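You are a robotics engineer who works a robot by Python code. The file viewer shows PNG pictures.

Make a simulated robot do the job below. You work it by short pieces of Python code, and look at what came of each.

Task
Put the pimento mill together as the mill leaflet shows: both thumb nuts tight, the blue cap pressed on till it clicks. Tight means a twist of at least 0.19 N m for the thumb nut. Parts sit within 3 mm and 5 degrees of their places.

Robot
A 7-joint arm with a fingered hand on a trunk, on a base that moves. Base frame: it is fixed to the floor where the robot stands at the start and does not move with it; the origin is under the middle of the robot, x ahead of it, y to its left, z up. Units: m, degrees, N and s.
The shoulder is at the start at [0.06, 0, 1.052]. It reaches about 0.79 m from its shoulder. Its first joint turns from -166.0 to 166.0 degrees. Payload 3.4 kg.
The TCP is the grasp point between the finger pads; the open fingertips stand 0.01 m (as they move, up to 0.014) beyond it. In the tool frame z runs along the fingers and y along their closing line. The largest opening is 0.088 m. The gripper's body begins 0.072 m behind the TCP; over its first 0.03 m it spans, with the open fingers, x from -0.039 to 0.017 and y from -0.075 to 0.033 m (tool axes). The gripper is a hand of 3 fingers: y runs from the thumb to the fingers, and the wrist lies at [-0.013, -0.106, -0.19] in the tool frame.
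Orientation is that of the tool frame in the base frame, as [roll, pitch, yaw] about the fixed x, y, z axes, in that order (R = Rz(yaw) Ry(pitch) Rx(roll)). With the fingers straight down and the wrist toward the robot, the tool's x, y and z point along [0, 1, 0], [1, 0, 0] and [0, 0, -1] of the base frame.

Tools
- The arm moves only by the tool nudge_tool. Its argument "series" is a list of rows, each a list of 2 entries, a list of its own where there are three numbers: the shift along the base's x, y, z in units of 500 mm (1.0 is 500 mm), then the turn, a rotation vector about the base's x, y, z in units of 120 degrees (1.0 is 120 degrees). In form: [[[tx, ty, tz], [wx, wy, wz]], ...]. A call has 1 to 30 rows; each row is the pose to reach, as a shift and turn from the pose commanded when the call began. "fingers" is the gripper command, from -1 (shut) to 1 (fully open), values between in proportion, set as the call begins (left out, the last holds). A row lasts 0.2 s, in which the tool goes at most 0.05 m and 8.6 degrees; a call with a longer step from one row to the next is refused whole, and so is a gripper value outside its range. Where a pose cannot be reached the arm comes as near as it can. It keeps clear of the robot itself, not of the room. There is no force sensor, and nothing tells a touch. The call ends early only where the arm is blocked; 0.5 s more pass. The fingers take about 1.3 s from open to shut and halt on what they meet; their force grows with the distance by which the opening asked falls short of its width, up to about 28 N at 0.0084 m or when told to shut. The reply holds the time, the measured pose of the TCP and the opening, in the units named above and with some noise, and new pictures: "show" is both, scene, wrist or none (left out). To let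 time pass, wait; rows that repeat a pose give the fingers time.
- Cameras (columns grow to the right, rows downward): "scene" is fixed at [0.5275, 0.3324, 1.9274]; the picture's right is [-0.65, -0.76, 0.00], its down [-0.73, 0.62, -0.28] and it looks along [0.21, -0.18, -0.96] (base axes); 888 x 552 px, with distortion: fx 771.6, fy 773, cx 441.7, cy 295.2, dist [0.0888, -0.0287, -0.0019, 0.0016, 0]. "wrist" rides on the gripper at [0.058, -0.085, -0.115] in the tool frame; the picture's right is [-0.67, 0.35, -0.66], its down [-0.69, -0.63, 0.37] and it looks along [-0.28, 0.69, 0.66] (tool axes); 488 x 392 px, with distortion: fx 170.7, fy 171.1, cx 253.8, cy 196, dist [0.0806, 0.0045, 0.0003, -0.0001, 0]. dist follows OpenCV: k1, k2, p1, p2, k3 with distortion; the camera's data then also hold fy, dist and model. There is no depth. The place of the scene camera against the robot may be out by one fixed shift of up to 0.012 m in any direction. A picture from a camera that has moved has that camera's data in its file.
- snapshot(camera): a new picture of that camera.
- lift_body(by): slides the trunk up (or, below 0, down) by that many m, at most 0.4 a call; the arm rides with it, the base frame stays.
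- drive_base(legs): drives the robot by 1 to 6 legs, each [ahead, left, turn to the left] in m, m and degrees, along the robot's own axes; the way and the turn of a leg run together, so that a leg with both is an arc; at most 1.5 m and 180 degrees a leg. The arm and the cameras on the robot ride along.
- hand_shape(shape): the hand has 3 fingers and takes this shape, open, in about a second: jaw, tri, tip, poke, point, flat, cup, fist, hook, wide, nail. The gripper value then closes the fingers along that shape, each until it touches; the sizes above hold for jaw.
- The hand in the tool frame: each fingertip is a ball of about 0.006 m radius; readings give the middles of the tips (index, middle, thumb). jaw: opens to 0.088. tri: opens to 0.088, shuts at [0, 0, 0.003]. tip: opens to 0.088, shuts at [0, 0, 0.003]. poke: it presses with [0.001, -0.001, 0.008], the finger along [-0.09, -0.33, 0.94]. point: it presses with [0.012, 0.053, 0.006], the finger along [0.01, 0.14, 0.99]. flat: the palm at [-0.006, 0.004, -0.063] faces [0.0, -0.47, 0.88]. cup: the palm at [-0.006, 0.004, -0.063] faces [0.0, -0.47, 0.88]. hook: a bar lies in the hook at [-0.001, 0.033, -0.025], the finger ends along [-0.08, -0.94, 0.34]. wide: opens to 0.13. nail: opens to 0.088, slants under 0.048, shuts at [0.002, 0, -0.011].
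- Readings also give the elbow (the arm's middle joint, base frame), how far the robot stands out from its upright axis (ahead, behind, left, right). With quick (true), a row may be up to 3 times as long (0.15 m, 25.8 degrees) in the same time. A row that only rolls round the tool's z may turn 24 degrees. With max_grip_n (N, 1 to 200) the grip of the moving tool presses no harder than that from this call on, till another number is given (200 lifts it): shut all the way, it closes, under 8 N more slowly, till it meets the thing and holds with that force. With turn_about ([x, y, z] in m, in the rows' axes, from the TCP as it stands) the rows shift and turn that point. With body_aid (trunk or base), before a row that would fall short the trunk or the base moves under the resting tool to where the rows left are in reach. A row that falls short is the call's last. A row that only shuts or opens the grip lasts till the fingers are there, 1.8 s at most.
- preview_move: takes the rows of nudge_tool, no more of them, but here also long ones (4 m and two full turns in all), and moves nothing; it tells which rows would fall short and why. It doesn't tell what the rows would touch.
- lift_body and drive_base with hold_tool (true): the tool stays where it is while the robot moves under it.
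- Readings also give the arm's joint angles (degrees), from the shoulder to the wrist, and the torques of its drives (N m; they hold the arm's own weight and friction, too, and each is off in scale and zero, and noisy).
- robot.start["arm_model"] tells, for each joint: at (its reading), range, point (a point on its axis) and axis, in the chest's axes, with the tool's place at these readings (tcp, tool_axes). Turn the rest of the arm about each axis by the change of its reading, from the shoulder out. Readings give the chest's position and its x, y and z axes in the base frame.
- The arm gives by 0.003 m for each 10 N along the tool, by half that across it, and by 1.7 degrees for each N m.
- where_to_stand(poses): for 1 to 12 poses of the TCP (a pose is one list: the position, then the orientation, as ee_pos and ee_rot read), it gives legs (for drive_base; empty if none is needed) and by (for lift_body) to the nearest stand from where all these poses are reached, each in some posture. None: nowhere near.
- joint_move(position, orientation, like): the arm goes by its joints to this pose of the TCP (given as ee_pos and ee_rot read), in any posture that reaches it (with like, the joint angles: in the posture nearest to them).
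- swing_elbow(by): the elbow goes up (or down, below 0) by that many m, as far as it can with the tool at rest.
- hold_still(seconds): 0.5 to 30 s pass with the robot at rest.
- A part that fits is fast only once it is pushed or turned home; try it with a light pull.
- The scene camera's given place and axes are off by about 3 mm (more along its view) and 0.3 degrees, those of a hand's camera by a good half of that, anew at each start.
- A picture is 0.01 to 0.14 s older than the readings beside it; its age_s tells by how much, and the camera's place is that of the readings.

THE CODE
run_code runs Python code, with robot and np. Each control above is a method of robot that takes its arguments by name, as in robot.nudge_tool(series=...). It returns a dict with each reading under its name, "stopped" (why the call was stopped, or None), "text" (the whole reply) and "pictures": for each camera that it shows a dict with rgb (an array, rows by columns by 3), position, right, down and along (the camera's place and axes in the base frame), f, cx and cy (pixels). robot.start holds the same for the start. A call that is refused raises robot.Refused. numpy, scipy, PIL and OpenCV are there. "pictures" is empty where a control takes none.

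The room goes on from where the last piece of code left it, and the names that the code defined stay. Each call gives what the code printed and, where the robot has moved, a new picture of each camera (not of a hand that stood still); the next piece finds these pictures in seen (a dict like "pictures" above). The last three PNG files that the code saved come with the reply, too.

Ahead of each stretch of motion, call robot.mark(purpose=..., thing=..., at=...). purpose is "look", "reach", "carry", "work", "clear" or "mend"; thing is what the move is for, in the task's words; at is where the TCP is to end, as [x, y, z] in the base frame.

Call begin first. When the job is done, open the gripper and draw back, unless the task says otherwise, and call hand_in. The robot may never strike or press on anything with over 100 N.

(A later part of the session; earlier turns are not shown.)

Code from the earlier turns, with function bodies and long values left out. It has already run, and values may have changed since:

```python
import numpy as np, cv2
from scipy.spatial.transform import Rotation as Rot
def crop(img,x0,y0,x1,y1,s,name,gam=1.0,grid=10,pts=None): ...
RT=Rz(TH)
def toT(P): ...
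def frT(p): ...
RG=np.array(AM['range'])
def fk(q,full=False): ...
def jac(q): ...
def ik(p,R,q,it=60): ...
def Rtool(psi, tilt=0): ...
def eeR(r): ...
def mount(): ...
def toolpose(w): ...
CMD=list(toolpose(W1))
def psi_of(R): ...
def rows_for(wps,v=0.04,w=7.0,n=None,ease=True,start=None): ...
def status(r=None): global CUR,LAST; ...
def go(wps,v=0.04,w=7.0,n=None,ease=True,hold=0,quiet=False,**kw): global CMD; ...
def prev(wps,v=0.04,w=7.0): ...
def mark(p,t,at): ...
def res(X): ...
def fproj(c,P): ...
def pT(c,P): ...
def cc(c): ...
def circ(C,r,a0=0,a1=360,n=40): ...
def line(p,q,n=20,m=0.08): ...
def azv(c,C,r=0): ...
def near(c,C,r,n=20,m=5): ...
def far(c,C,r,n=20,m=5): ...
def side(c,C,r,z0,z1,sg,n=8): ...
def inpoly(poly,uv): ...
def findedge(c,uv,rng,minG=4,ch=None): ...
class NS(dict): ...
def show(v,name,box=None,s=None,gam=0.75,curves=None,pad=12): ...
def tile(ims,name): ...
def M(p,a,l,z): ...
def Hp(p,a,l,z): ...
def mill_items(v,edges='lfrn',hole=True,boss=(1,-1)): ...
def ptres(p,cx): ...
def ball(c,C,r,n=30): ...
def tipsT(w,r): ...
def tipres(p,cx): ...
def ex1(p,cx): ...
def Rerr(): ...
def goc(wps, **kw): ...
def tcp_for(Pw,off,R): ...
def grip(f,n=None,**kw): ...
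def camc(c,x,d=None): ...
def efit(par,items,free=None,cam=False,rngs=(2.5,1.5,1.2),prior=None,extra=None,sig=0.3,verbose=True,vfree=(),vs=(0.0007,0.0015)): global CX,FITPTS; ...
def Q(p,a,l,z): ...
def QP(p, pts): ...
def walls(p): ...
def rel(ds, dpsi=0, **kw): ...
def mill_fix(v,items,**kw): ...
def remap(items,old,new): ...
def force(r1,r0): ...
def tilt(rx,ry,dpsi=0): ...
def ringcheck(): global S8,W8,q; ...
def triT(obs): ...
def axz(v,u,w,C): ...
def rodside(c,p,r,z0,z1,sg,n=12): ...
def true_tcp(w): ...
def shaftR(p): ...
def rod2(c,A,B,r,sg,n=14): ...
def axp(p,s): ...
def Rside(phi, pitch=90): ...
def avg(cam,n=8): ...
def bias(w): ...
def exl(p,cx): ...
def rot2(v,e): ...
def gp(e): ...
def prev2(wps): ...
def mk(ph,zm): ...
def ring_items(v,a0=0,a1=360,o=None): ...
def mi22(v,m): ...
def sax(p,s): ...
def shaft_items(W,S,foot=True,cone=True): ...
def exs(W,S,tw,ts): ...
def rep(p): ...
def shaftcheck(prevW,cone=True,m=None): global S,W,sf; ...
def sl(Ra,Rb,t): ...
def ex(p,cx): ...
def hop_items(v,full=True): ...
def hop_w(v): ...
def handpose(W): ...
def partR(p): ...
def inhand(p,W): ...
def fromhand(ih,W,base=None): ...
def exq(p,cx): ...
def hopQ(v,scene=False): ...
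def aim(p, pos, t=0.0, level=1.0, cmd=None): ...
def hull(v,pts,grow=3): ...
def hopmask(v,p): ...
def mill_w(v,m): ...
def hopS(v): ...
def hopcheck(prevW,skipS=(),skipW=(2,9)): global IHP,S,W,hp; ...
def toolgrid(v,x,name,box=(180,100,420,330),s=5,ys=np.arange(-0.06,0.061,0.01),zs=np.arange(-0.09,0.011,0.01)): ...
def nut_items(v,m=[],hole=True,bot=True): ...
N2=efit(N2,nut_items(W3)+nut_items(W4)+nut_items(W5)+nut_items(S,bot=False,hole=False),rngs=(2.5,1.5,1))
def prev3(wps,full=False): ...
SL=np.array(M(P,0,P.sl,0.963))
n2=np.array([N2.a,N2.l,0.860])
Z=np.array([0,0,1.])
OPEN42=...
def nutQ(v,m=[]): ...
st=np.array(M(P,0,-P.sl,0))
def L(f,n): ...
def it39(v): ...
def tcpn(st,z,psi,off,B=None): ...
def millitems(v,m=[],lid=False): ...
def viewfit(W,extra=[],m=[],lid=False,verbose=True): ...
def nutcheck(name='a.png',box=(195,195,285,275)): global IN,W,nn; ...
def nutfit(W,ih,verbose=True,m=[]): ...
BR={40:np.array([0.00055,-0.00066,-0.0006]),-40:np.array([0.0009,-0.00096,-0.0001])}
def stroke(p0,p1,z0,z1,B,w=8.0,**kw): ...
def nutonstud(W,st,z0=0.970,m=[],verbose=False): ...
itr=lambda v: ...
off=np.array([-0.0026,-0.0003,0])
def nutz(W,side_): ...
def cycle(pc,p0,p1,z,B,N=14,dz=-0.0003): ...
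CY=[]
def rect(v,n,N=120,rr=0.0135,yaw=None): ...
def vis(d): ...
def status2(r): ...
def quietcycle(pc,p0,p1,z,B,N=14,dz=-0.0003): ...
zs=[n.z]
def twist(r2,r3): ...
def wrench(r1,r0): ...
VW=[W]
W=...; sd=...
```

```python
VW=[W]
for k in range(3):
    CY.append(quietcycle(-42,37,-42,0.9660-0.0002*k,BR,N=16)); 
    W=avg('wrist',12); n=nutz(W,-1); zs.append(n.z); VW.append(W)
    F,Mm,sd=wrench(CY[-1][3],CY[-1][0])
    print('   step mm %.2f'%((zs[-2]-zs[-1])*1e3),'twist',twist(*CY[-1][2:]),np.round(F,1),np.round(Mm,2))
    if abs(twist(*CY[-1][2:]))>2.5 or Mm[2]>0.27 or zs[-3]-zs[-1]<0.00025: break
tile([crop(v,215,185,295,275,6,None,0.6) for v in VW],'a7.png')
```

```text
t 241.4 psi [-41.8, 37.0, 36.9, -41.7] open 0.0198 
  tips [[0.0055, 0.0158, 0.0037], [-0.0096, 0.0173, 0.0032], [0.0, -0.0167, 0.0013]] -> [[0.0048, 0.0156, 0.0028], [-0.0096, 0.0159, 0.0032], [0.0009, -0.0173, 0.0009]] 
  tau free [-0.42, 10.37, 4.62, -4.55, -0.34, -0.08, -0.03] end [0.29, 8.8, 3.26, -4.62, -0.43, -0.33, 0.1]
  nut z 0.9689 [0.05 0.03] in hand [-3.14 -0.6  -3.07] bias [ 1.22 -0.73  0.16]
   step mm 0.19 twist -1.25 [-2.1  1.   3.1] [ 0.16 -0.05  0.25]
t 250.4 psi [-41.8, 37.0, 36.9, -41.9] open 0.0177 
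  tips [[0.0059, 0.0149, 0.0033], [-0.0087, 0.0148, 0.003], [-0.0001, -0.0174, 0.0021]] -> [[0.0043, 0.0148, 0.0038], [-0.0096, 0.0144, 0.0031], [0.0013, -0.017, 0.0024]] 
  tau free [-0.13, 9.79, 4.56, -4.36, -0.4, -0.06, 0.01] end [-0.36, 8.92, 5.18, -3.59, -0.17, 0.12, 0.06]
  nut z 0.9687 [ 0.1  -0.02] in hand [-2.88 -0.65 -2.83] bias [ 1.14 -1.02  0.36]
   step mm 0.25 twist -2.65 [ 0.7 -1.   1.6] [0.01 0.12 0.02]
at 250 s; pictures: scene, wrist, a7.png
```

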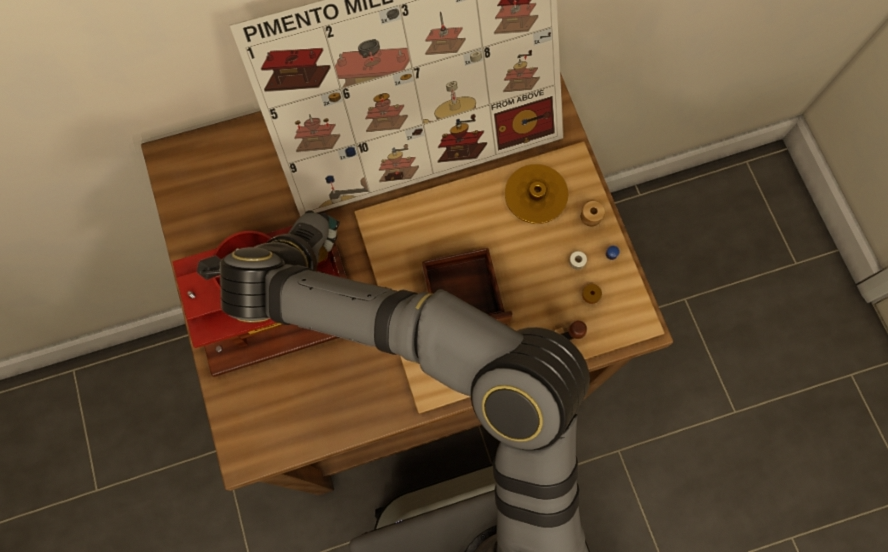

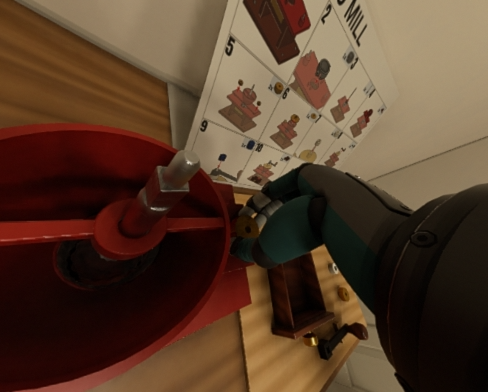

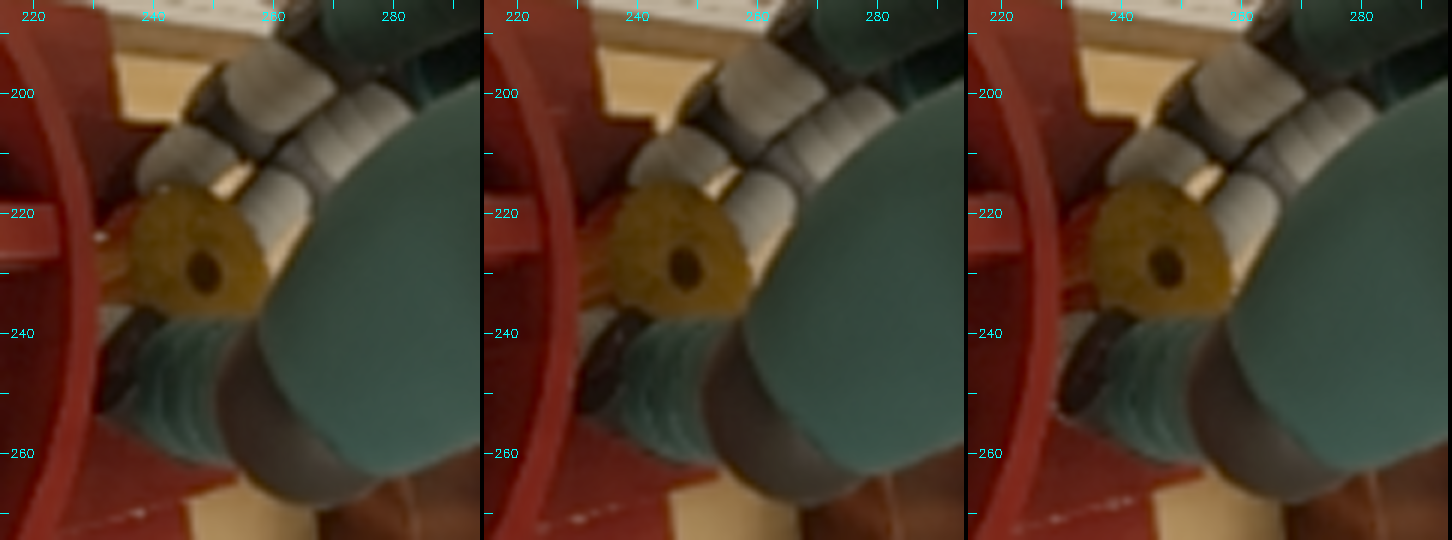

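```python
VW=[W]
for k in range(3):
    CY.append(quietcycle(-42,37,-42,0.9655-0.0002*k,BR,N=20)); 
    W=avg('wrist',12); n=nutz(W,-1); zs.append(n.z); VW.append(W)
    F,Mm,sd=wrench(CY[-1][3],CY[-1][0])
    print('   step mm %.2f'%((zs[-2]-zs[-1])*1e3),'twist',twist(*CY[-1][2:]),np.round(F,1),np.round(Mm,2))
    if abs(twist(*CY[-1][2:]))>4 or Mm[2]>0.3 or zs[-3]-zs[-1]<0.00025: break
tile([crop(v,215,185,295,275,6,None,0.6) for v in VW],'a8.png')
```

```text
t 259.7 psi [-41.9, 37.0, 36.9, -41.8] open 0.0199 
  tips [[0.0049, 0.0162, 0.0029], [-0.01, 0.0162, 0.0037], [0.0011, -0.0159, 0.0019]] -> [[0.0053, 0.0143, 0.0028], [-0.0093, 0.0163, 0.003], [0.0009, -0.0168, 0.0022]] 
  tau free [-0.15, 9.92, 4.49, -4.22, -0.38, -0.03, 0.04] end [1.33, 10.79, 4.26, -4.49, -0.67, -0.47, 0.0]
  nut z 0.9686 [-0.02 -0.02] in hand [-3.65 -0.45 -3.3 ] bias [ 1.37 -0.31  0.09]
   step mm 0.09 twist 0.75 [ 0.7  2.7 -1.9] [-0.12  0.06 -0.09]
t 268.8 psi [-41.9, 36.8, 36.9, -42.0] open 0.0203 
  tips [[0.0049, 0.016, 0.0019], [-0.0089, 0.0165, 0.0034], [0.0004, -0.0164, 0.0022]] -> [[0.0057, 0.0144, 0.0036], [-0.0096, 0.0154, 0.003], [-0.0012, -0.0158, 0.0022]] 
  tau free [-0.35, 9.53, 4.54, -4.27, -0.38, -0.03, 0.04] end [0.38, 9.84, 3.72, -5.33, -0.92, -0.19, 0.14]
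  nut z 0.9684 [ 0.02 -0.02] in hand [-3.    0.24 -3.3 ] bias [ 0.49 -0.37  0.09]
   step mm 0.19 twist 1.65 [-2.6  1.2 -0.5] [ 0.09 -0.04  0.13]
t 277.7 psi [-41.9, 37.0, 36.8, -41.9] open 0.0191 
  tips [[0.0054, 0.0146, 0.003], [-0.0096, 0.0151, 0.003], [0.0008, -0.0167, 0.0022]] -> [[0.0045, 0.0144, 0.0026], [-0.0096, 0.0147, 0.0032], [-0.0002, -0.0165, 0.0021]] 
  tau free [-0.22, 9.64, 4.51, -3.95, -0.39, -0.04, 0.05] end [0.95, 9.21, 2.65, -3.92, -0.11, -1.16, -0.04]
  nut z 0.9682 [ 0.04 -0.02] in hand [-4.59 -0.78 -3.22] bias [2.33 0.16 0.16]
   step mm 0.24 twist 0.55 [2.2 3.6 0.1] [ 0.06 -0.21  0.18]
at 278 s; pictures: scene, wrist, a8.png
```

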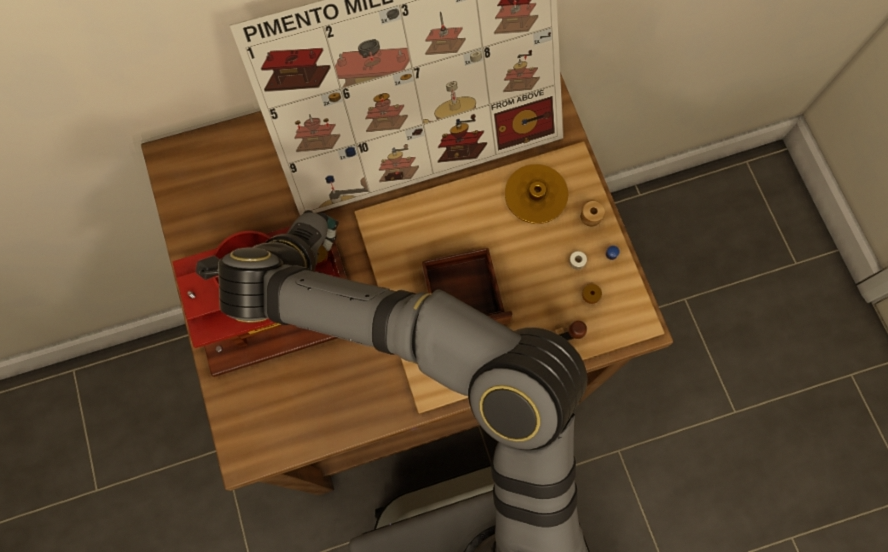

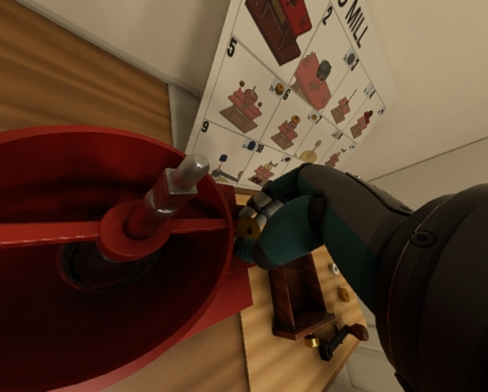

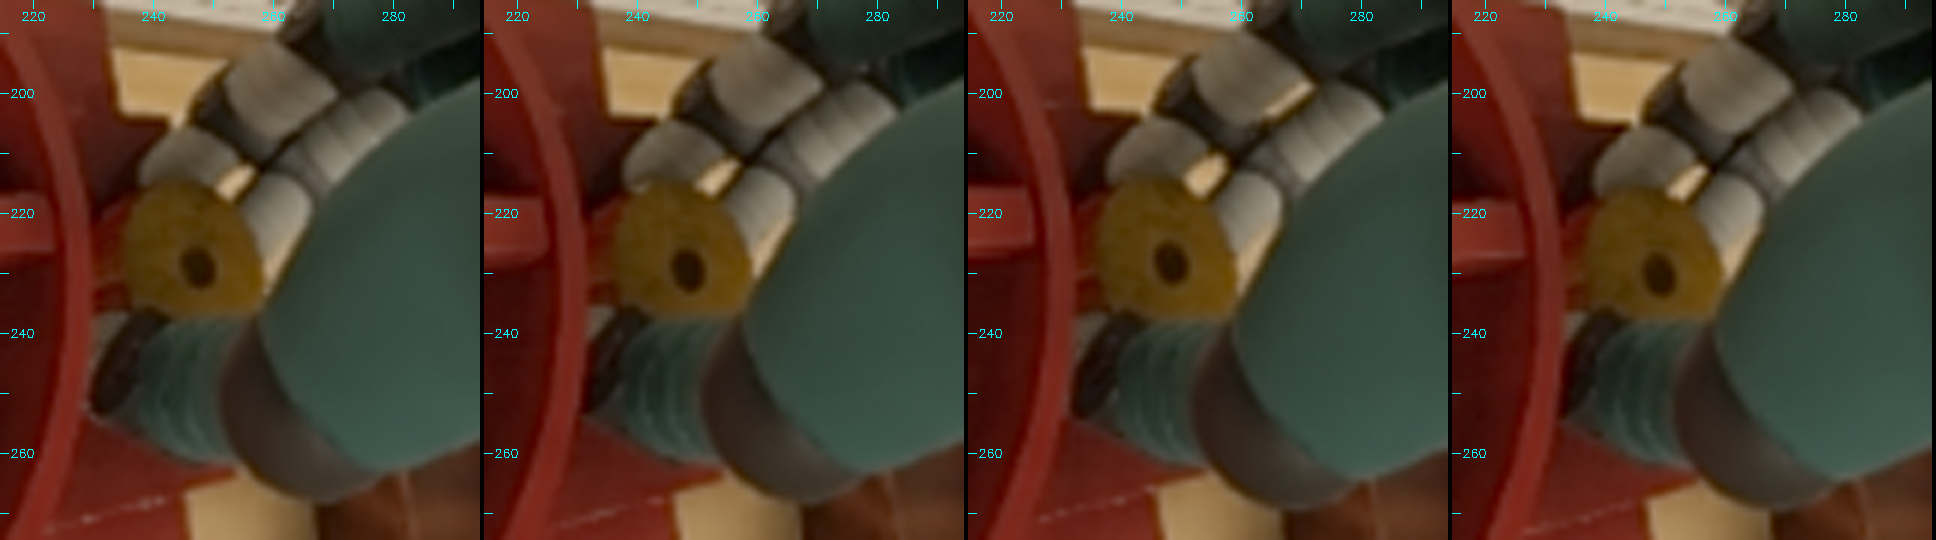

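```python
VW=[W]
zc=0.9649
for k in range(4):
    CY.append(quietcycle(-42,37,-42,zc,BR,N=18)); zc-=0.0002
    W=avg('wrist',12); n=nutz(W,-1); zs.append(n.z); VW.append(W)
    F,Mm,sd=wrench(CY[-1][3],CY[-1][0])
    print('   step mm %.2f'%((zs[-2]-zs[-1])*1e3),'twist',twist(*CY[-1][2:]),np.round(F,1),np.round(Mm,2))
    if abs(twist(*CY[-1][2:]))>4 or Mm[2]>0.3 or zs[-3]-zs[-1]<0.00022: break
tile([crop(v,215,185,295,275,5,None,0.6) for v in VW],'a9.png')
```

```text
t 286.2 psi [-41.9, 37.0, 36.9, -42.0] open 0.0209 
  tips [[0.0042, 0.0159, 0.0026], [-0.0097, 0.0165, 0.0029], [0.0017, -0.0164, 0.0019]] -> [[0.0048, 0.0153, 0.0027], [-0.0097, 0.0165, 0.0029], [-0.0001, -0.0173, 0.0016]] 
  tau free [-0.16, 9.88, 4.74, -4.2, -0.39, -0.03, 0.0] end [0.73, 9.22, 4.13, -5.05, -0.72, -0.08, 0.18]
  nut z 0.9679 [-0.05 -0.02] in hand [-3.2  -0.23 -3.32] bias [ 0.89 -0.52 -0.06]
   step mm 0.30 twist 2.1 [-2.9  0.8  0.9] [ 0.03 -0.08  0.21]
t 295.1 psi [-42.0, 36.8, 36.7, -41.3] open 0.0182 
  tips [[0.0061, 0.0157, 0.0028], [-0.0091, 0.0168, 0.0029], [0.0009, -0.0163, 0.0032]] -> [[0.0058, 0.0129, 0.0031], [-0.0085, 0.0166, 0.0039], [-0.0018, -0.0173, 0.002]] 
  tau free [-0.23, 9.73, 4.57, -4.1, -0.4, 0.0, 0.04] end [2.37, 10.15, 2.62, -3.52, -0.16, -1.94, -0.11]
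  nut z 0.9678 [ 0.01 -0.04] in hand [-5.04 -0.21 -3.06] bias [2.12 0.9  0.37]
   step mm 0.05 twist 2.85 [ 5.7  6.7 -2. ] [ 0.01 -0.01  0.12]
t 304.1 psi [-41.8, 36.9, 36.9, -41.3] open 0.0094 
  tips [[0.0065, 0.0159, 0.0032], [-0.0095, 0.016, 0.0028], [0.0006, -0.0177, 0.0023]] -> [[0.0043, 0.0043, 0.0021], [-0.0075, 0.0134, 0.003], [0.0072, 0.0006, -0.0023]] 
  tau free [-0.1, 9.52, 4.58, -4.14, -0.38, -0.04, 0.03] end [2.67, 8.25, 0.55, 0.55, 2.09, -4.89, -0.64]
  nut z 0.9731 [0.22 0.04] in hand [-11.23  -3.58  -8.57] bias [9.02 3.43 0.4 ]
   step mm -5.25 twist -6.7 [21.8 12.1 -1.2] [ 0.23 -0.1   0.32]
at 304 s; pictures: scene, wrist, a9.png
```

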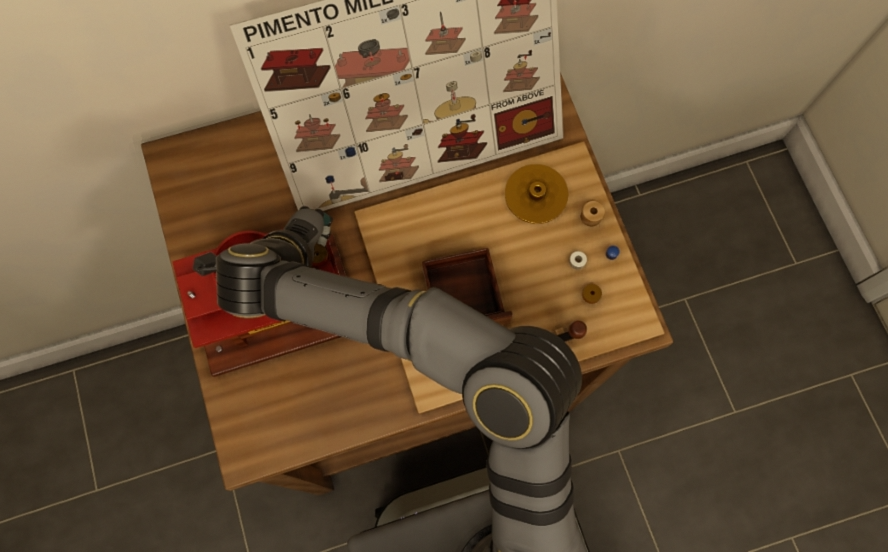

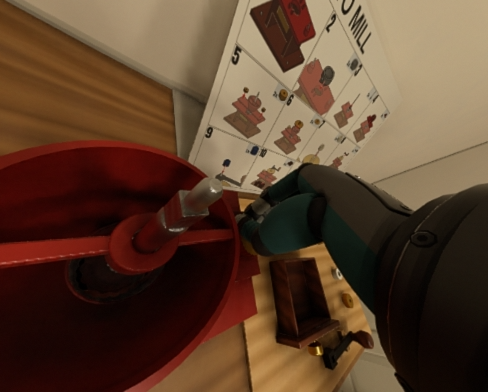

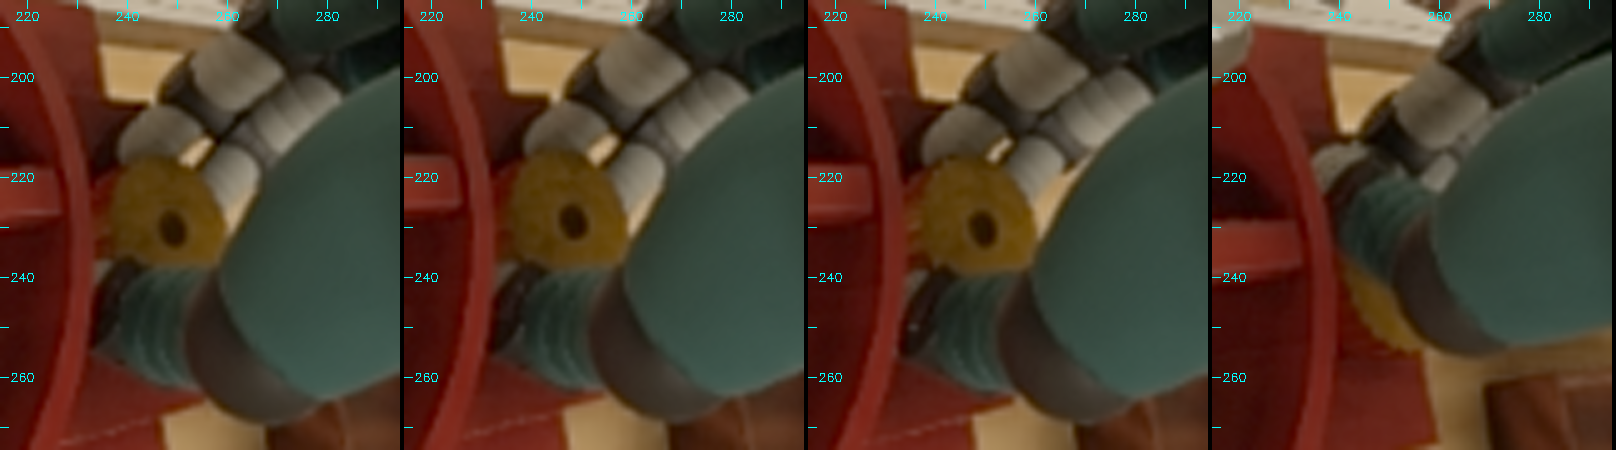

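```python
mark('work','thumb nut',tcpn(st,0.9645,-42,off))
grip(-0.17)
r1=stroke(-42,-24,0.9645,0.9645,BR)
W=avg('wrist',8); Wf=W
r2=grip(-1,28)
Wg=avg('wrist',8)
r3=stroke(-24,-40,0.9645,0.9645,BR,w=3)
W=avg('wrist',12); n=nutz(W,-1)
F,Mm,sd=wrench(r3,r1); print(twist(r2,r3),F,Mm,sd)
tile([crop(v,215,185,295,275,7,None,0.6) for v in (Wf,Wg,W)],'a10.png')
```

```text
t 305.8 stop None T [-0.0049 -0.0831  0.9644] psi -42.03 zax [-0.0001 -0.0001 -1.    ] err(mm) [ 0.78 -1.35  0.23] open 0.0374
   q [-157.8, -42.1, -115.1, 95.3, 101.4, -76.0, -74.1] tau [-0.28, 9.53, 4.94, -4.32, -0.37, -0.03, 0.03] tips [[0.005, 0.0241, 0.0032], [-0.009, 0.0247, 0.0034], [-0.0005, -0.0251, 0.0029]] trunk [-0.529, 0.061]
t 307.3 stop None T [-0.0049 -0.0818  0.9643] psi -24.05 zax [ 0.0018  0.004  -1.    ] err(mm) [ 1.36 -0.5  -0.28] open 0.0373
   q [-147.6, -40.4, -108.9, 102.9, 98.1, -63.8, -87.1] tau [-0.28, 8.26, 4.77, -4.27, -0.35, 0.05, 0.05] tips [[0.005, 0.0241, 0.0032], [-0.009, 0.0247, 0.0034], [-0.0005, -0.0251, 0.0029]] trunk [-0.529, 0.061]
t 308.9 stop None T [-0.0057 -0.0802  0.9641] psi -24.03 zax [ 0.0027  0.0059 -1.    ] err(mm) [ 0.53  1.08 -0.49] open 0.0165
   q [-147.8, -40.5, -108.9, 102.9, 98.0, -63.8, -87.0] tau [1.39, 8.65, 3.2, -4.18, -0.29, -1.0, -0.1] tips [[0.0061, 0.013, 0.0032], [-0.0096, 0.0158, 0.0031], [0.0014, -0.0154, 0.0017]] trunk [-0.529, 0.061]
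t 310.6 stop None T [-0.0035 -0.0801  0.964 ] psi -39.27 zax [ 0.0029  0.0072 -1.    ] err(mm) [ 2.3   1.63 -0.5 ] open 0.0162
   q [-155.9, -42.5, -113.2, 96.5, 100.0, -74.7, -75.7] tau [1.47, 9.35, 2.46, -3.58, 0.09, -1.83, -0.04] tips [[0.0057, 0.012, 0.0029], [-0.0096, 0.0158, 0.0031], [-0.0009, -0.0161, 0.0025]] trunk [-0.529, 0.061]
  nut z 0.9677 [-0.1  -0.04] in hand [-6.29 -0.3  -3.6 ] bias [ 2.81  1.87 -0.36]
2.1 [ 6.267   5.7144 -2.1561] [ 0.0455 -0.0139  0.2277] [0.6796 0.5337 0.5905 0.1138 0.1198 0.081 ]
at 311 s; pictures: scene, wrist, a10.png
```

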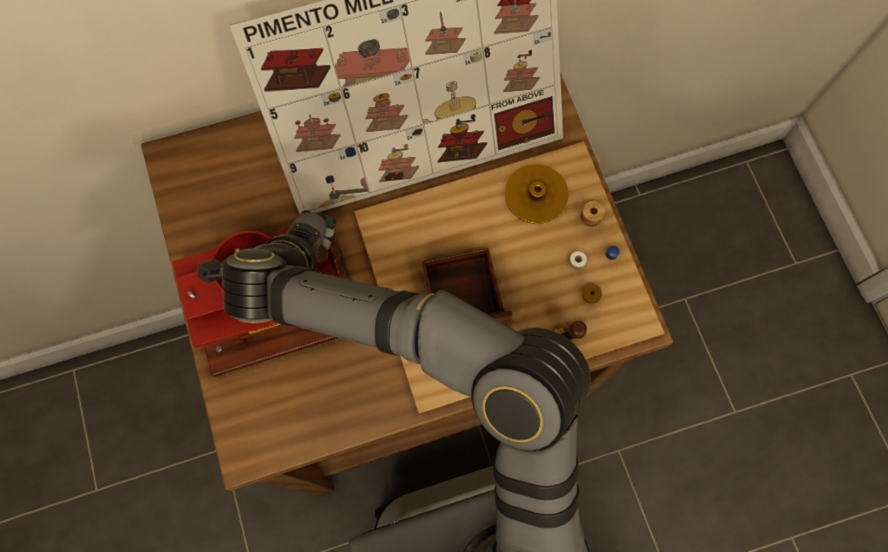

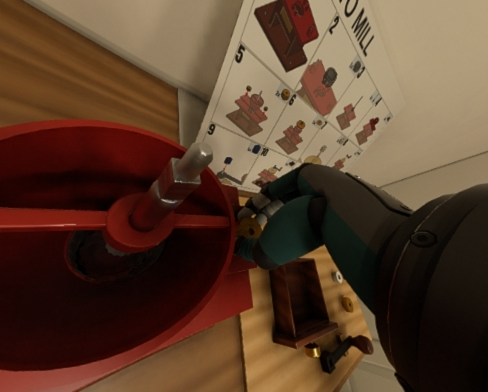

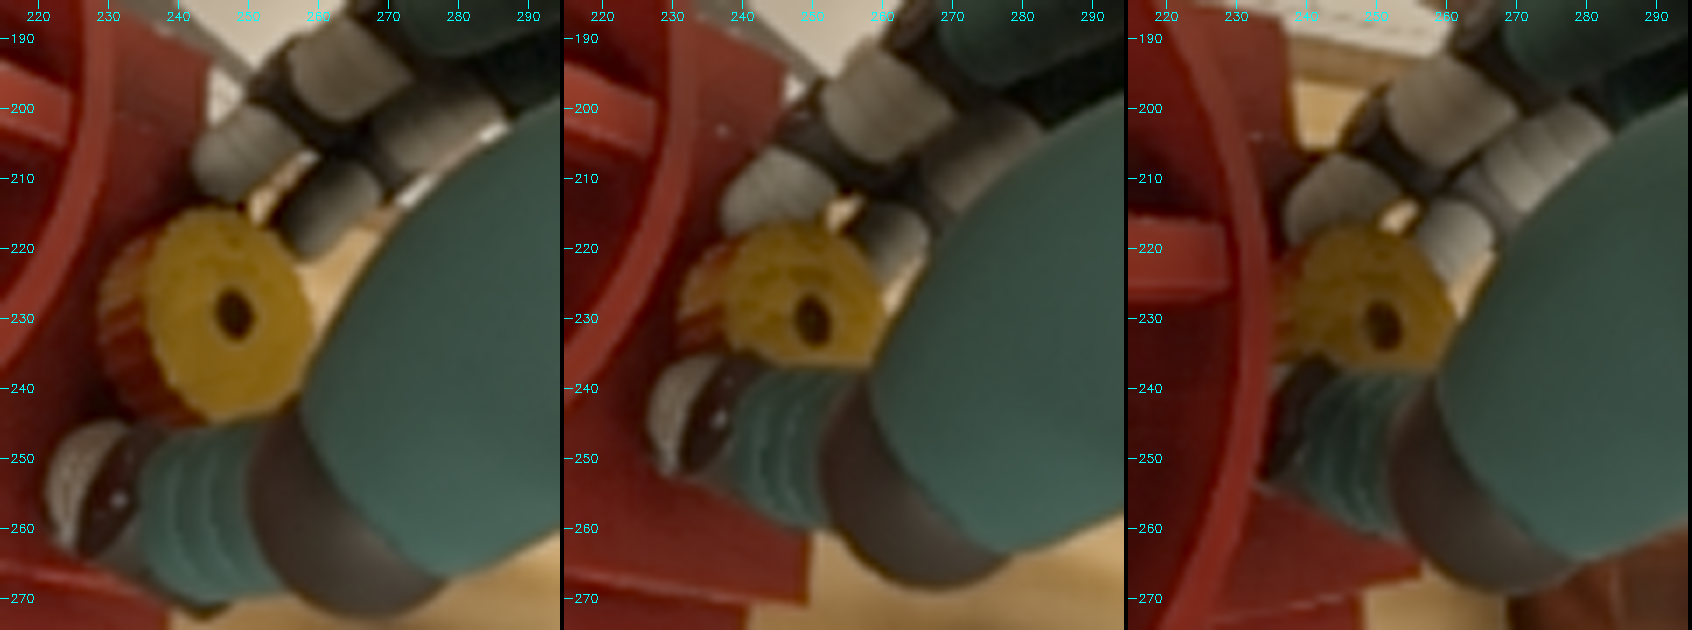

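```python
def psi_of(R): y=R[:,1]; return np.degrees(np.arctan2(y[1],y[0]))
def lag(v):
    t,R=handpose(v); Rc_=RT.T@v['cmd'][1]; return np.degrees(Rot.from_matrix(R@Rc_.T).as_rotvec())
for v in VW[:3]+[W]: print(np.round(lag(v),2))
lg=[]
for c in CY[2:]:
    lg.append(round(psi_of(RT.T@Rot.from_euler('xyz',c[3]['ee_rot'],degrees=True).as_matrix())+42,2))
print(lg)
print(prev3([(tcpn(st,1.0,-40,off),-40),([-0.07,-0.25,0.99],-35),(n2+0.04*Z,-30),(n2,-30),(n2+0.1*Z,-30),([-0.12,-0.15,1.02],0),([-0.11,0.04,1.02],20),(SL+0.04*Z,40),(SL,45),(SL,0),(SL,-38),(SL,0),(SL,45)]))
print(prev3([(tcpn(st,1.0,-40,off),-40),([-0.07,-0.25,0.99],-35),(n2+0.04*Z,-30),(n2,-30),(n2+0.1*Z,-30),([-0.12,-0.15,1.02],-30),([-0.11,0.04,1.02],-30),(SL+0.04*Z,-30),(SL,0),(SL,45),(SL,0),(SL,-38),(SL,0),(SL,45)]))
```

```text
[ 0.06 -0.22  0.19]
[-0.02  0.05  0.03]
[ 0.16 -0.08  0.78]
[ 0.39 -0.07  0.8 ]
[np.float64(-0.1), np.float64(0.3), np.float64(0.0), np.float64(0.1), np.float64(0.3), np.float64(0.1), np.float64(0.0), np.float64(0.2), np.float64(0.1), np.float64(0.2), np.float64(0.3), np.float64(0.0), np.float64(0.2), np.float64(0.1), np.float64(0.1), np.float64(-0.1), np.float64(0.7), np.float64(0.6)]
would fall short: row 10, 11, 12, 13 (row 10: joint 1 at its end (1 is at the shoulder); short by 0.0 m and 14.0 degrees; another posture of the arm reaches the last pose; with body_aid the robot looks for a place from which the rows are in reach)
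every row is in reach
at 311 s; pictures: scene, wrist
```

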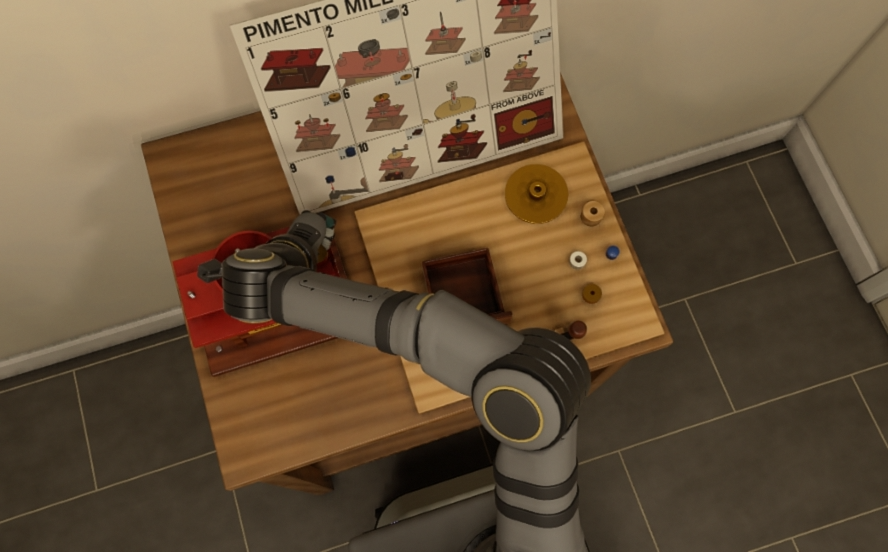

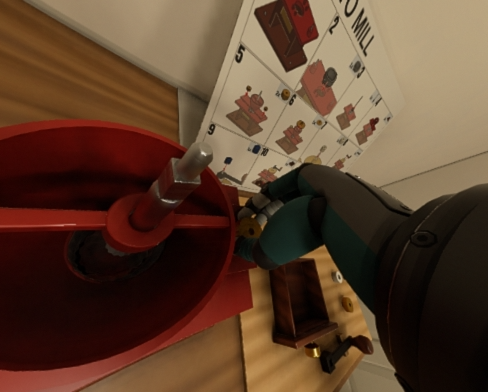

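```python
print(prev3([(tcpn(st,1.0,-40,off),-40),([-0.07,-0.25,0.99],-35),(n2+0.04*Z,-30),(n2,-30),(n2+0.1*Z,-30),([-0.12,-0.15,1.02],-30),([-0.11,0.04,1.02],-30),(SL+0.04*Z,-30),(SL,0),(SL,45),(SL,0),(SL,-38),(SL,0),(SL,45)],True))
C_=np.array(LAST['chest axes']).T; Cp=np.array(LAST['chest position'])
def ikT(p,R,q,it=150,dz=0):
    R=Rtool(R) if np.isscalar(R) else R
    return ik(C_.T@(frT(p)-Cp-dz*Z),C_.T@R,q,it)
def fkT(q,dz=0):
    p,R,ps,ax=fk(q,True); return toT(Cp+dz*Z+C_@p),RT.T@C_@R,np.array([toT(Cp+dz*Z+C_@x) for x in ps])
rng=np.random.default_rng(0)
def sols(p,R,n=60):
    out=[]
    for i in range(n):
        q,ok=ikT(p,R,rng.uniform(RG[:,0],RG[:,1])*0.8)
        if ok: out.append(q)
    return np.array(out)
for ps in(45,0,-38):
    s=sols(SL,ps,40); print(ps); 
    for q in s[np.argsort(s[:,0])][::3]: print('  ',np.round(q))
```

```text
every row is in reach
fingertips at the last pose, as now bent (base frame): [[0.957, 0.411, 0.961], [0.966, 0.398, 0.961], [0.933, 0.394, 0.962]]
45
   [-158.  -64.  -97.   87.  103.  -50. -157.]
   [-69.  46. -62.  87.  76.  49. -61.]
   [-16.  31.  15.  87.   8.  28. -25.]
   [-12.  31.  21.  87.   2.  28. -21.]
   [ -8.  32.  25.  87.  -3.  28. -17.]
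   [ 16.  48.  65.  87. -54.  37.  14.]
   [  20.   90.  107.   87. -105.   72.   22.]
   [ 22.  74.  92.  87. -89.  58.  24.]
0
   [-85.  80. -97.  86.  82.  61.  -2.]
   [ -83.   89. -106.   86.   92.   69.   -3.]
   [-46.  31. -12.  86. -27.  36.  55.]
   [-33.  31.   6.  86. -41.  39.  64.]
   [-23.  32.  19.  86. -50.  42.  68.]
   [ -9.  37.  39.  86. -64.  49.  74.]
   [  10.   59.   77.   86.   85.  -71. -101.]
   [ 96. -59. 103.  86.  54.  44.   6.]
-38
   [ -78.   74.  -87.   65. -136.  -71. -124.]
   [-71.  56. -56.  65.   8.  64.  72.]
   [-40.  44.   3.  65. 138. -70. -85.]
   [-36.  44.  11.  65. 133. -72. -83.]
   [-12.  58.  60.  65. -84.  90. 105.]
   [101. -77.  90.  65.  49.  73.  54.]
   [101. -77.  89.  65.  50.  73.  54.]
at 311 s; pictures: scene, wrist
```

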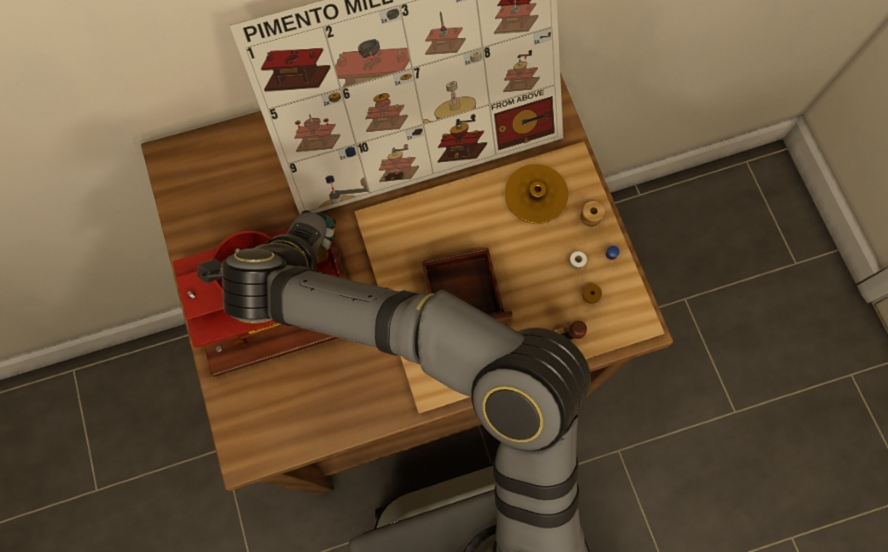

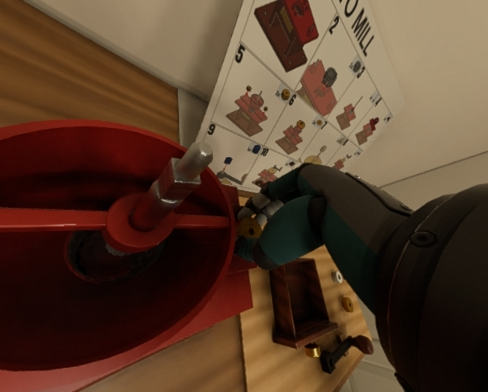

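```python
qc=np.array(LAST['joint angles'])
def follow(q,wps,n=8):
    p0,R0,_=fkT(q); R0=RT@R0
    for p,R in wps:
        R=Rtool(R) if np.isscalar(R) else R
        for t in np.linspace(0,1,n+1)[1:]: q,ok=ikT(p0*(1-t)+np.array(p)*t,sl(R0,R,t),q)
        p0,R0=np.array(p),R
    return q,ok
def jpath(qa,qb,n=11,verbose=True):
    out=[]
    for t in np.linspace(0,1,n):
        p,R,ps=fkT(qa*(1-t)+qb*t); cam=p+R@[0.058,-0.085,-0.115]; out.append(np.r_[p,R[:,2],cam,ps[3]])
    out=np.array(out)
    if verbose: print(np.round(out,2))
    return out
pa=np.array([-0.05,-0.12,1.03]); qa,ok=follow(qc,[(tcpn(st,1.0,-40,off),-40),(pa,-40)]); print(qa,ok)
for ps in(-30,0,20):
    pb=n2+0.085*Z
    for seed in([35,-5,0,125,0,30,0],[10,-15,-25,125,20,30,0],[-10,-20,-45,125,40,40,-20]):
        qb,ok=ikT(pb,ps,seed); o=jpath(qa,qb,21,False); d=o[:,:3]-pa; u=(pb-pa)/np.linalg.norm(pb-pa); dev=np.linalg.norm(d-np.outer(d@u,u),axis=1).max()
        print(ps,np.round(qb),ok,'dev %.2f amax %.2f zmin %.2f'%(dev,o[:,0].max(),o[:,2].min()))
qb,ok=ikT(pb,-30,[35,-5,0,125,0,30,0]); o=jpath(qa,qb)
```

```text
[-133.4574  -42.1449  -87.6559  105.7938  100.0868  -85.2687  -79.3576] True
-30 [ 38.   3.  -2. 128.  27.  14. -34.] True dev 0.27 amax 0.01 zmin 0.95
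-30 [  7.   4. -33. 128.  35.  15. -41.] True dev 0.23 amax 0.02 zmin 0.95
-30 [ -5.   5. -46. 128.  39.  15. -44.] True dev 0.21 amax 0.02 zmin 0.95
0 [ 39.  10.  -9. 120.  54.  36. -89.] True dev 0.25 amax 0.01 zmin 0.94
0 [  2.  14. -50. 120.  64.  42. -95.] True dev 0.21 amax 0.03 zmin 0.94
0 [-11.  20. -64. 120.  71.  48. -98.] True dev 0.19 amax 0.03 zmin 0.94
20 [  41.   16.  -11.  112.   51.   52. -104.] True dev 0.27 amax 0.03 zmin 0.94
20 [   5.   24.  -52.  112.   66.   62. -111.] True dev 0.23 amax 0.04 zmin 0.94
20 [  -4.   30.  -63.  112.   72.   68. -114.] True dev 0.22 amax 0.05 zmin 0.94
[[-0.05 -0.12  1.03  0.   -0.   -1.   -0.08 -0.02  1.14 -0.33 -0.3   1.25]
 [-0.01 -0.18  1.09  0.29  0.03 -0.96 -0.06 -0.08  1.2  -0.38 -0.32  1.27]
 [ 0.01 -0.23  1.15  0.52 -0.01 -0.85 -0.07 -0.13  1.24 -0.42 -0.33  1.28]
 [ 0.01 -0.27  1.21  0.67 -0.09 -0.73 -0.08 -0.16  1.27 -0.46 -0.31  1.29]
 [ 0.01 -0.29  1.24  0.75 -0.16 -0.65 -0.09 -0.18  1.28 -0.49 -0.29  1.3 ]
 [ 0.01 -0.31  1.24  0.76 -0.21 -0.62 -0.09 -0.2   1.26 -0.5  -0.26  1.31]
 [ 0.   -0.33  1.21  0.71 -0.24 -0.66 -0.1  -0.22  1.23 -0.5  -0.24  1.31]
 [-0.01 -0.36  1.16  0.6  -0.26 -0.76 -0.11 -0.25  1.19 -0.49 -0.22  1.32]
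 [-0.03 -0.39  1.09  0.43 -0.24 -0.87 -0.12 -0.28  1.15 -0.47 -0.21  1.32]
 [-0.08 -0.42  1.01  0.22 -0.15 -0.96 -0.15 -0.32  1.1  -0.45 -0.22  1.32]
 [-0.15 -0.44  0.95 -0.   -0.   -1.   -0.19 -0.35  1.06 -0.44 -0.23  1.31]]
at 311 s; pictures: none, as the robot has not moved
```

```python
pb=np.array([N2.a,N2.l,0.965]); pa=np.array([-0.035,-0.115,1.04])
qa,ok=follow(qc,[(tcpn(st,1.0,-40,off),-40),(pa,-40)])
best=[]
for seed in([35,-5,0,125,0,30,0],[10,-15,-25,125,20,30,0],[-10,-20,-45,125,40,40,-20],[-20,30,-80,120,80,60,-100]):
    qb,ok=ikT(pb,10,seed); o=jpath(qa,qb,21,False); d=o[:,:3]-pa; u=(pb-pa)/np.linalg.norm(pb-pa); dev=np.linalg.norm(d-np.outer(d@u,u),axis=1).max()
    print(np.round(qb),ok,'dev %.3f amax %.2f zmin %.2f'%(dev,o[:,0].max(),o[:,2].min())); best.append(qb)
mark('clear','thumb nut',pa)
grip(-0.17)
go([(tcpn(st,0.99,-40,off),-40),(tcpn(st,1.015,-40,off)+[-0.006,-0.008,0],-40),(pa,-40)],v=0.035)
def jmove(pT_,R,like=None):
    global CMD
    R=Rtool(R) if np.isscalar(R) else R
    k={'like':list(map(float,like))} if like is not None else {}
    r=robot.joint_move(position=list(map(float,frT(pT_))),orientation=list(map(float,Rot.from_matrix(R).as_euler('xyz',degrees=True))),**k)
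    CMD=[frT(pT_),R]; status(r); return r
mark('reach','thumb nut',n2)
for qb in best[1:]:
    try:
        jmove(pb,10,qb); break
    except robot.Refused as e: print('refused',e)
```

```text
[ 38.  11. -12. 115.  50.  46. -93.] True dev 0.276 amax 0.03 zmin 0.96
[  1.  16. -53. 115.  61.  53. -99.] True dev 0.232 amax 0.04 zmin 0.96
[  -9.   22.  -66.  115.   68.   59. -102.] True dev 0.217 amax 0.05 zmin 0.96
[ -16.   31.  -76.  115.   75.   66. -105.] True dev 0.208 amax 0.05 zmin 0.96
t 311.8 stop None T [-0.005  -0.0832  0.9639] psi -62.32 zax [ 0.0017  0.0046 -1.    ] err(mm) [ 0.74 -1.53 -0.58] open 0.0363
   q [-155.8, -42.4, -113.2, 96.5, 100.2, -75.0, -75.5] tau [-0.19, 9.4, 4.68, -4.35, -0.36, -0.02, 0.01] tips [[0.005, 0.0248, 0.0028], [-0.0092, 0.0235, 0.0048], [-0.0002, -0.0257, 0.0016]] trunk [-0.529, 0.061]
t 313.2 stop None T [-0.034  -0.117   1.0396] psi -62.35 zax [ 0.0023  0.006  -1.    ] err(mm) [ 0.98 -1.99 -0.4 ] open 0.0365
   q [-138.8, -30.2, -100.0, 100.7, 111.1, -75.5, -84.9] tau [0.06, 7.28, 3.97, -4.83, -0.27, -0.06, 0.01] tips [[0.0046, 0.0243, 0.0033], [-0.0092, 0.0235, 0.0048], [-0.0002, -0.0257, 0.0016]] trunk [-0.529, 0.061]
t 317.2 stop None T [-0.1456 -0.4405  0.964 ] psi -12.37 zax [ 0.0007  0.0017 -1.    ] err(mm) [-0.15 -0.29 -0.98] open 0.0365
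   q [1.7, 16.2, -52.4, 114.7, 61.1, 53.4, -99.3] tau [0.21, -5.97, -1.1, -4.81, 0.3, 0.25, 0.06] tips [[0.0046, 0.0243, 0.0033], [-0.0092, 0.0235, 0.0048], [-0.0002, -0.0257, 0.0016]] trunk [-0.529, 0.061]
at 317 s; pictures: scene, wrist
```

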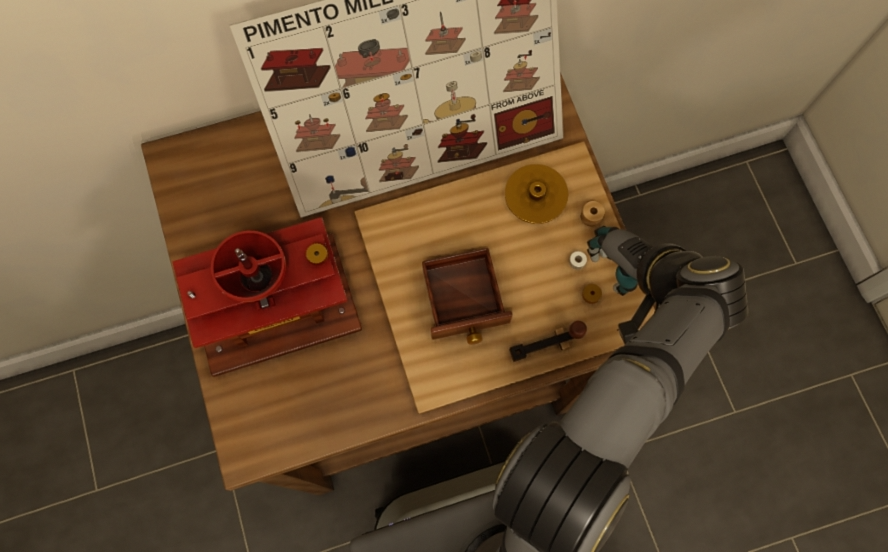

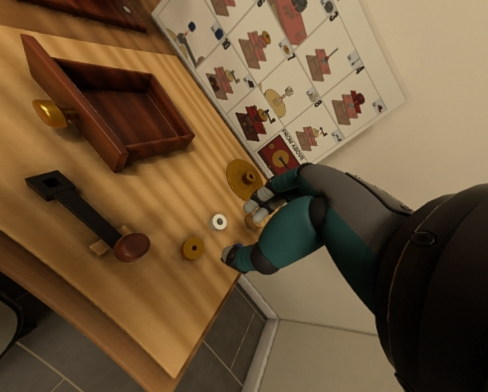

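```python
def psi_of(R): y=RT.T@R[:,1]; return np.degrees(np.arctan2(y[1],y[0]))
W=avg('wrist',12); S=avg('scene',12); W50=W; S50=S; W['mask']=[OPEN42]; W['d']=np.zeros(6)
n=efit(N2,nut_items(W),free=['a','l','z'],prior={'z':0.0003},rngs=(3,1.5,1)); print(n.a,n.l,N2.a,N2.l,bias(W)*1e3)
Rn=Rtool(10)
g=tcp_for([N2.a,N2.l,0.8618],[-0.0026,0.0,0],Rn)-np.array([0,0,-0.0003])
go([(g+0.022*Z,Rn)],v=0.035)
W=avg('wrist',12); W51=W; W['mask']=[OPEN42+[1,-2]]; W['d']=np.zeros(6)
n=efit(N2,nut_items(W),free=['a','l','z'],prior={'z':0.0003},rngs=(3,1.5,1)); print(n.a,n.l,N2.a,N2.l,bias(W)*1e3)
show(W,'a.png',(170,160,300,290),8,0.65)
```

```text
cost 12.7 a=-0.1456(0.14) l=-0.4404(0.11) z=0.8632(0.29)
res 0:35/-0.06/0.34 1:16/-0.03/0.18 2:14/0.04/0.07
-0.14562139519694528 -0.44036150983719674 -0.1454168812305091 -0.44018614556569835 [-0.1547 -0.2882 -0.9773]
t 318.4 stop None T [-0.1461 -0.4384  0.8826] psi 10.10 zax [ 0.001   0.0034 -1.    ] err(mm) [-0.27 -0.77 -1.52] open 0.0365
   q [9.8, 27.7, -43.8, 118.5, 78.0, 50.5, -116.5] tau [-0.05, -7.3, -1.25, -3.71, 0.44, 0.29, 0.04] tips [[0.0046, 0.0243, 0.0033], [-0.0092, 0.0235, 0.0048], [-0.0002, -0.0257, 0.0016]] trunk [-0.529, 0.061]
cost 5.7 a=-0.1461(0.19) l=-0.4402(0.10) z=0.8630(0.27)
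res 0:29/0.08/0.17 1:12/-0.05/0.12 2:14/-0.05/0.11
-0.14608527048815317 -0.440169874337686 -0.1454168812305091 -0.44018614556569835 [-0.2685 -0.7742 -1.518 ]
at 318 s; pictures: scene, wrist, a.png
```

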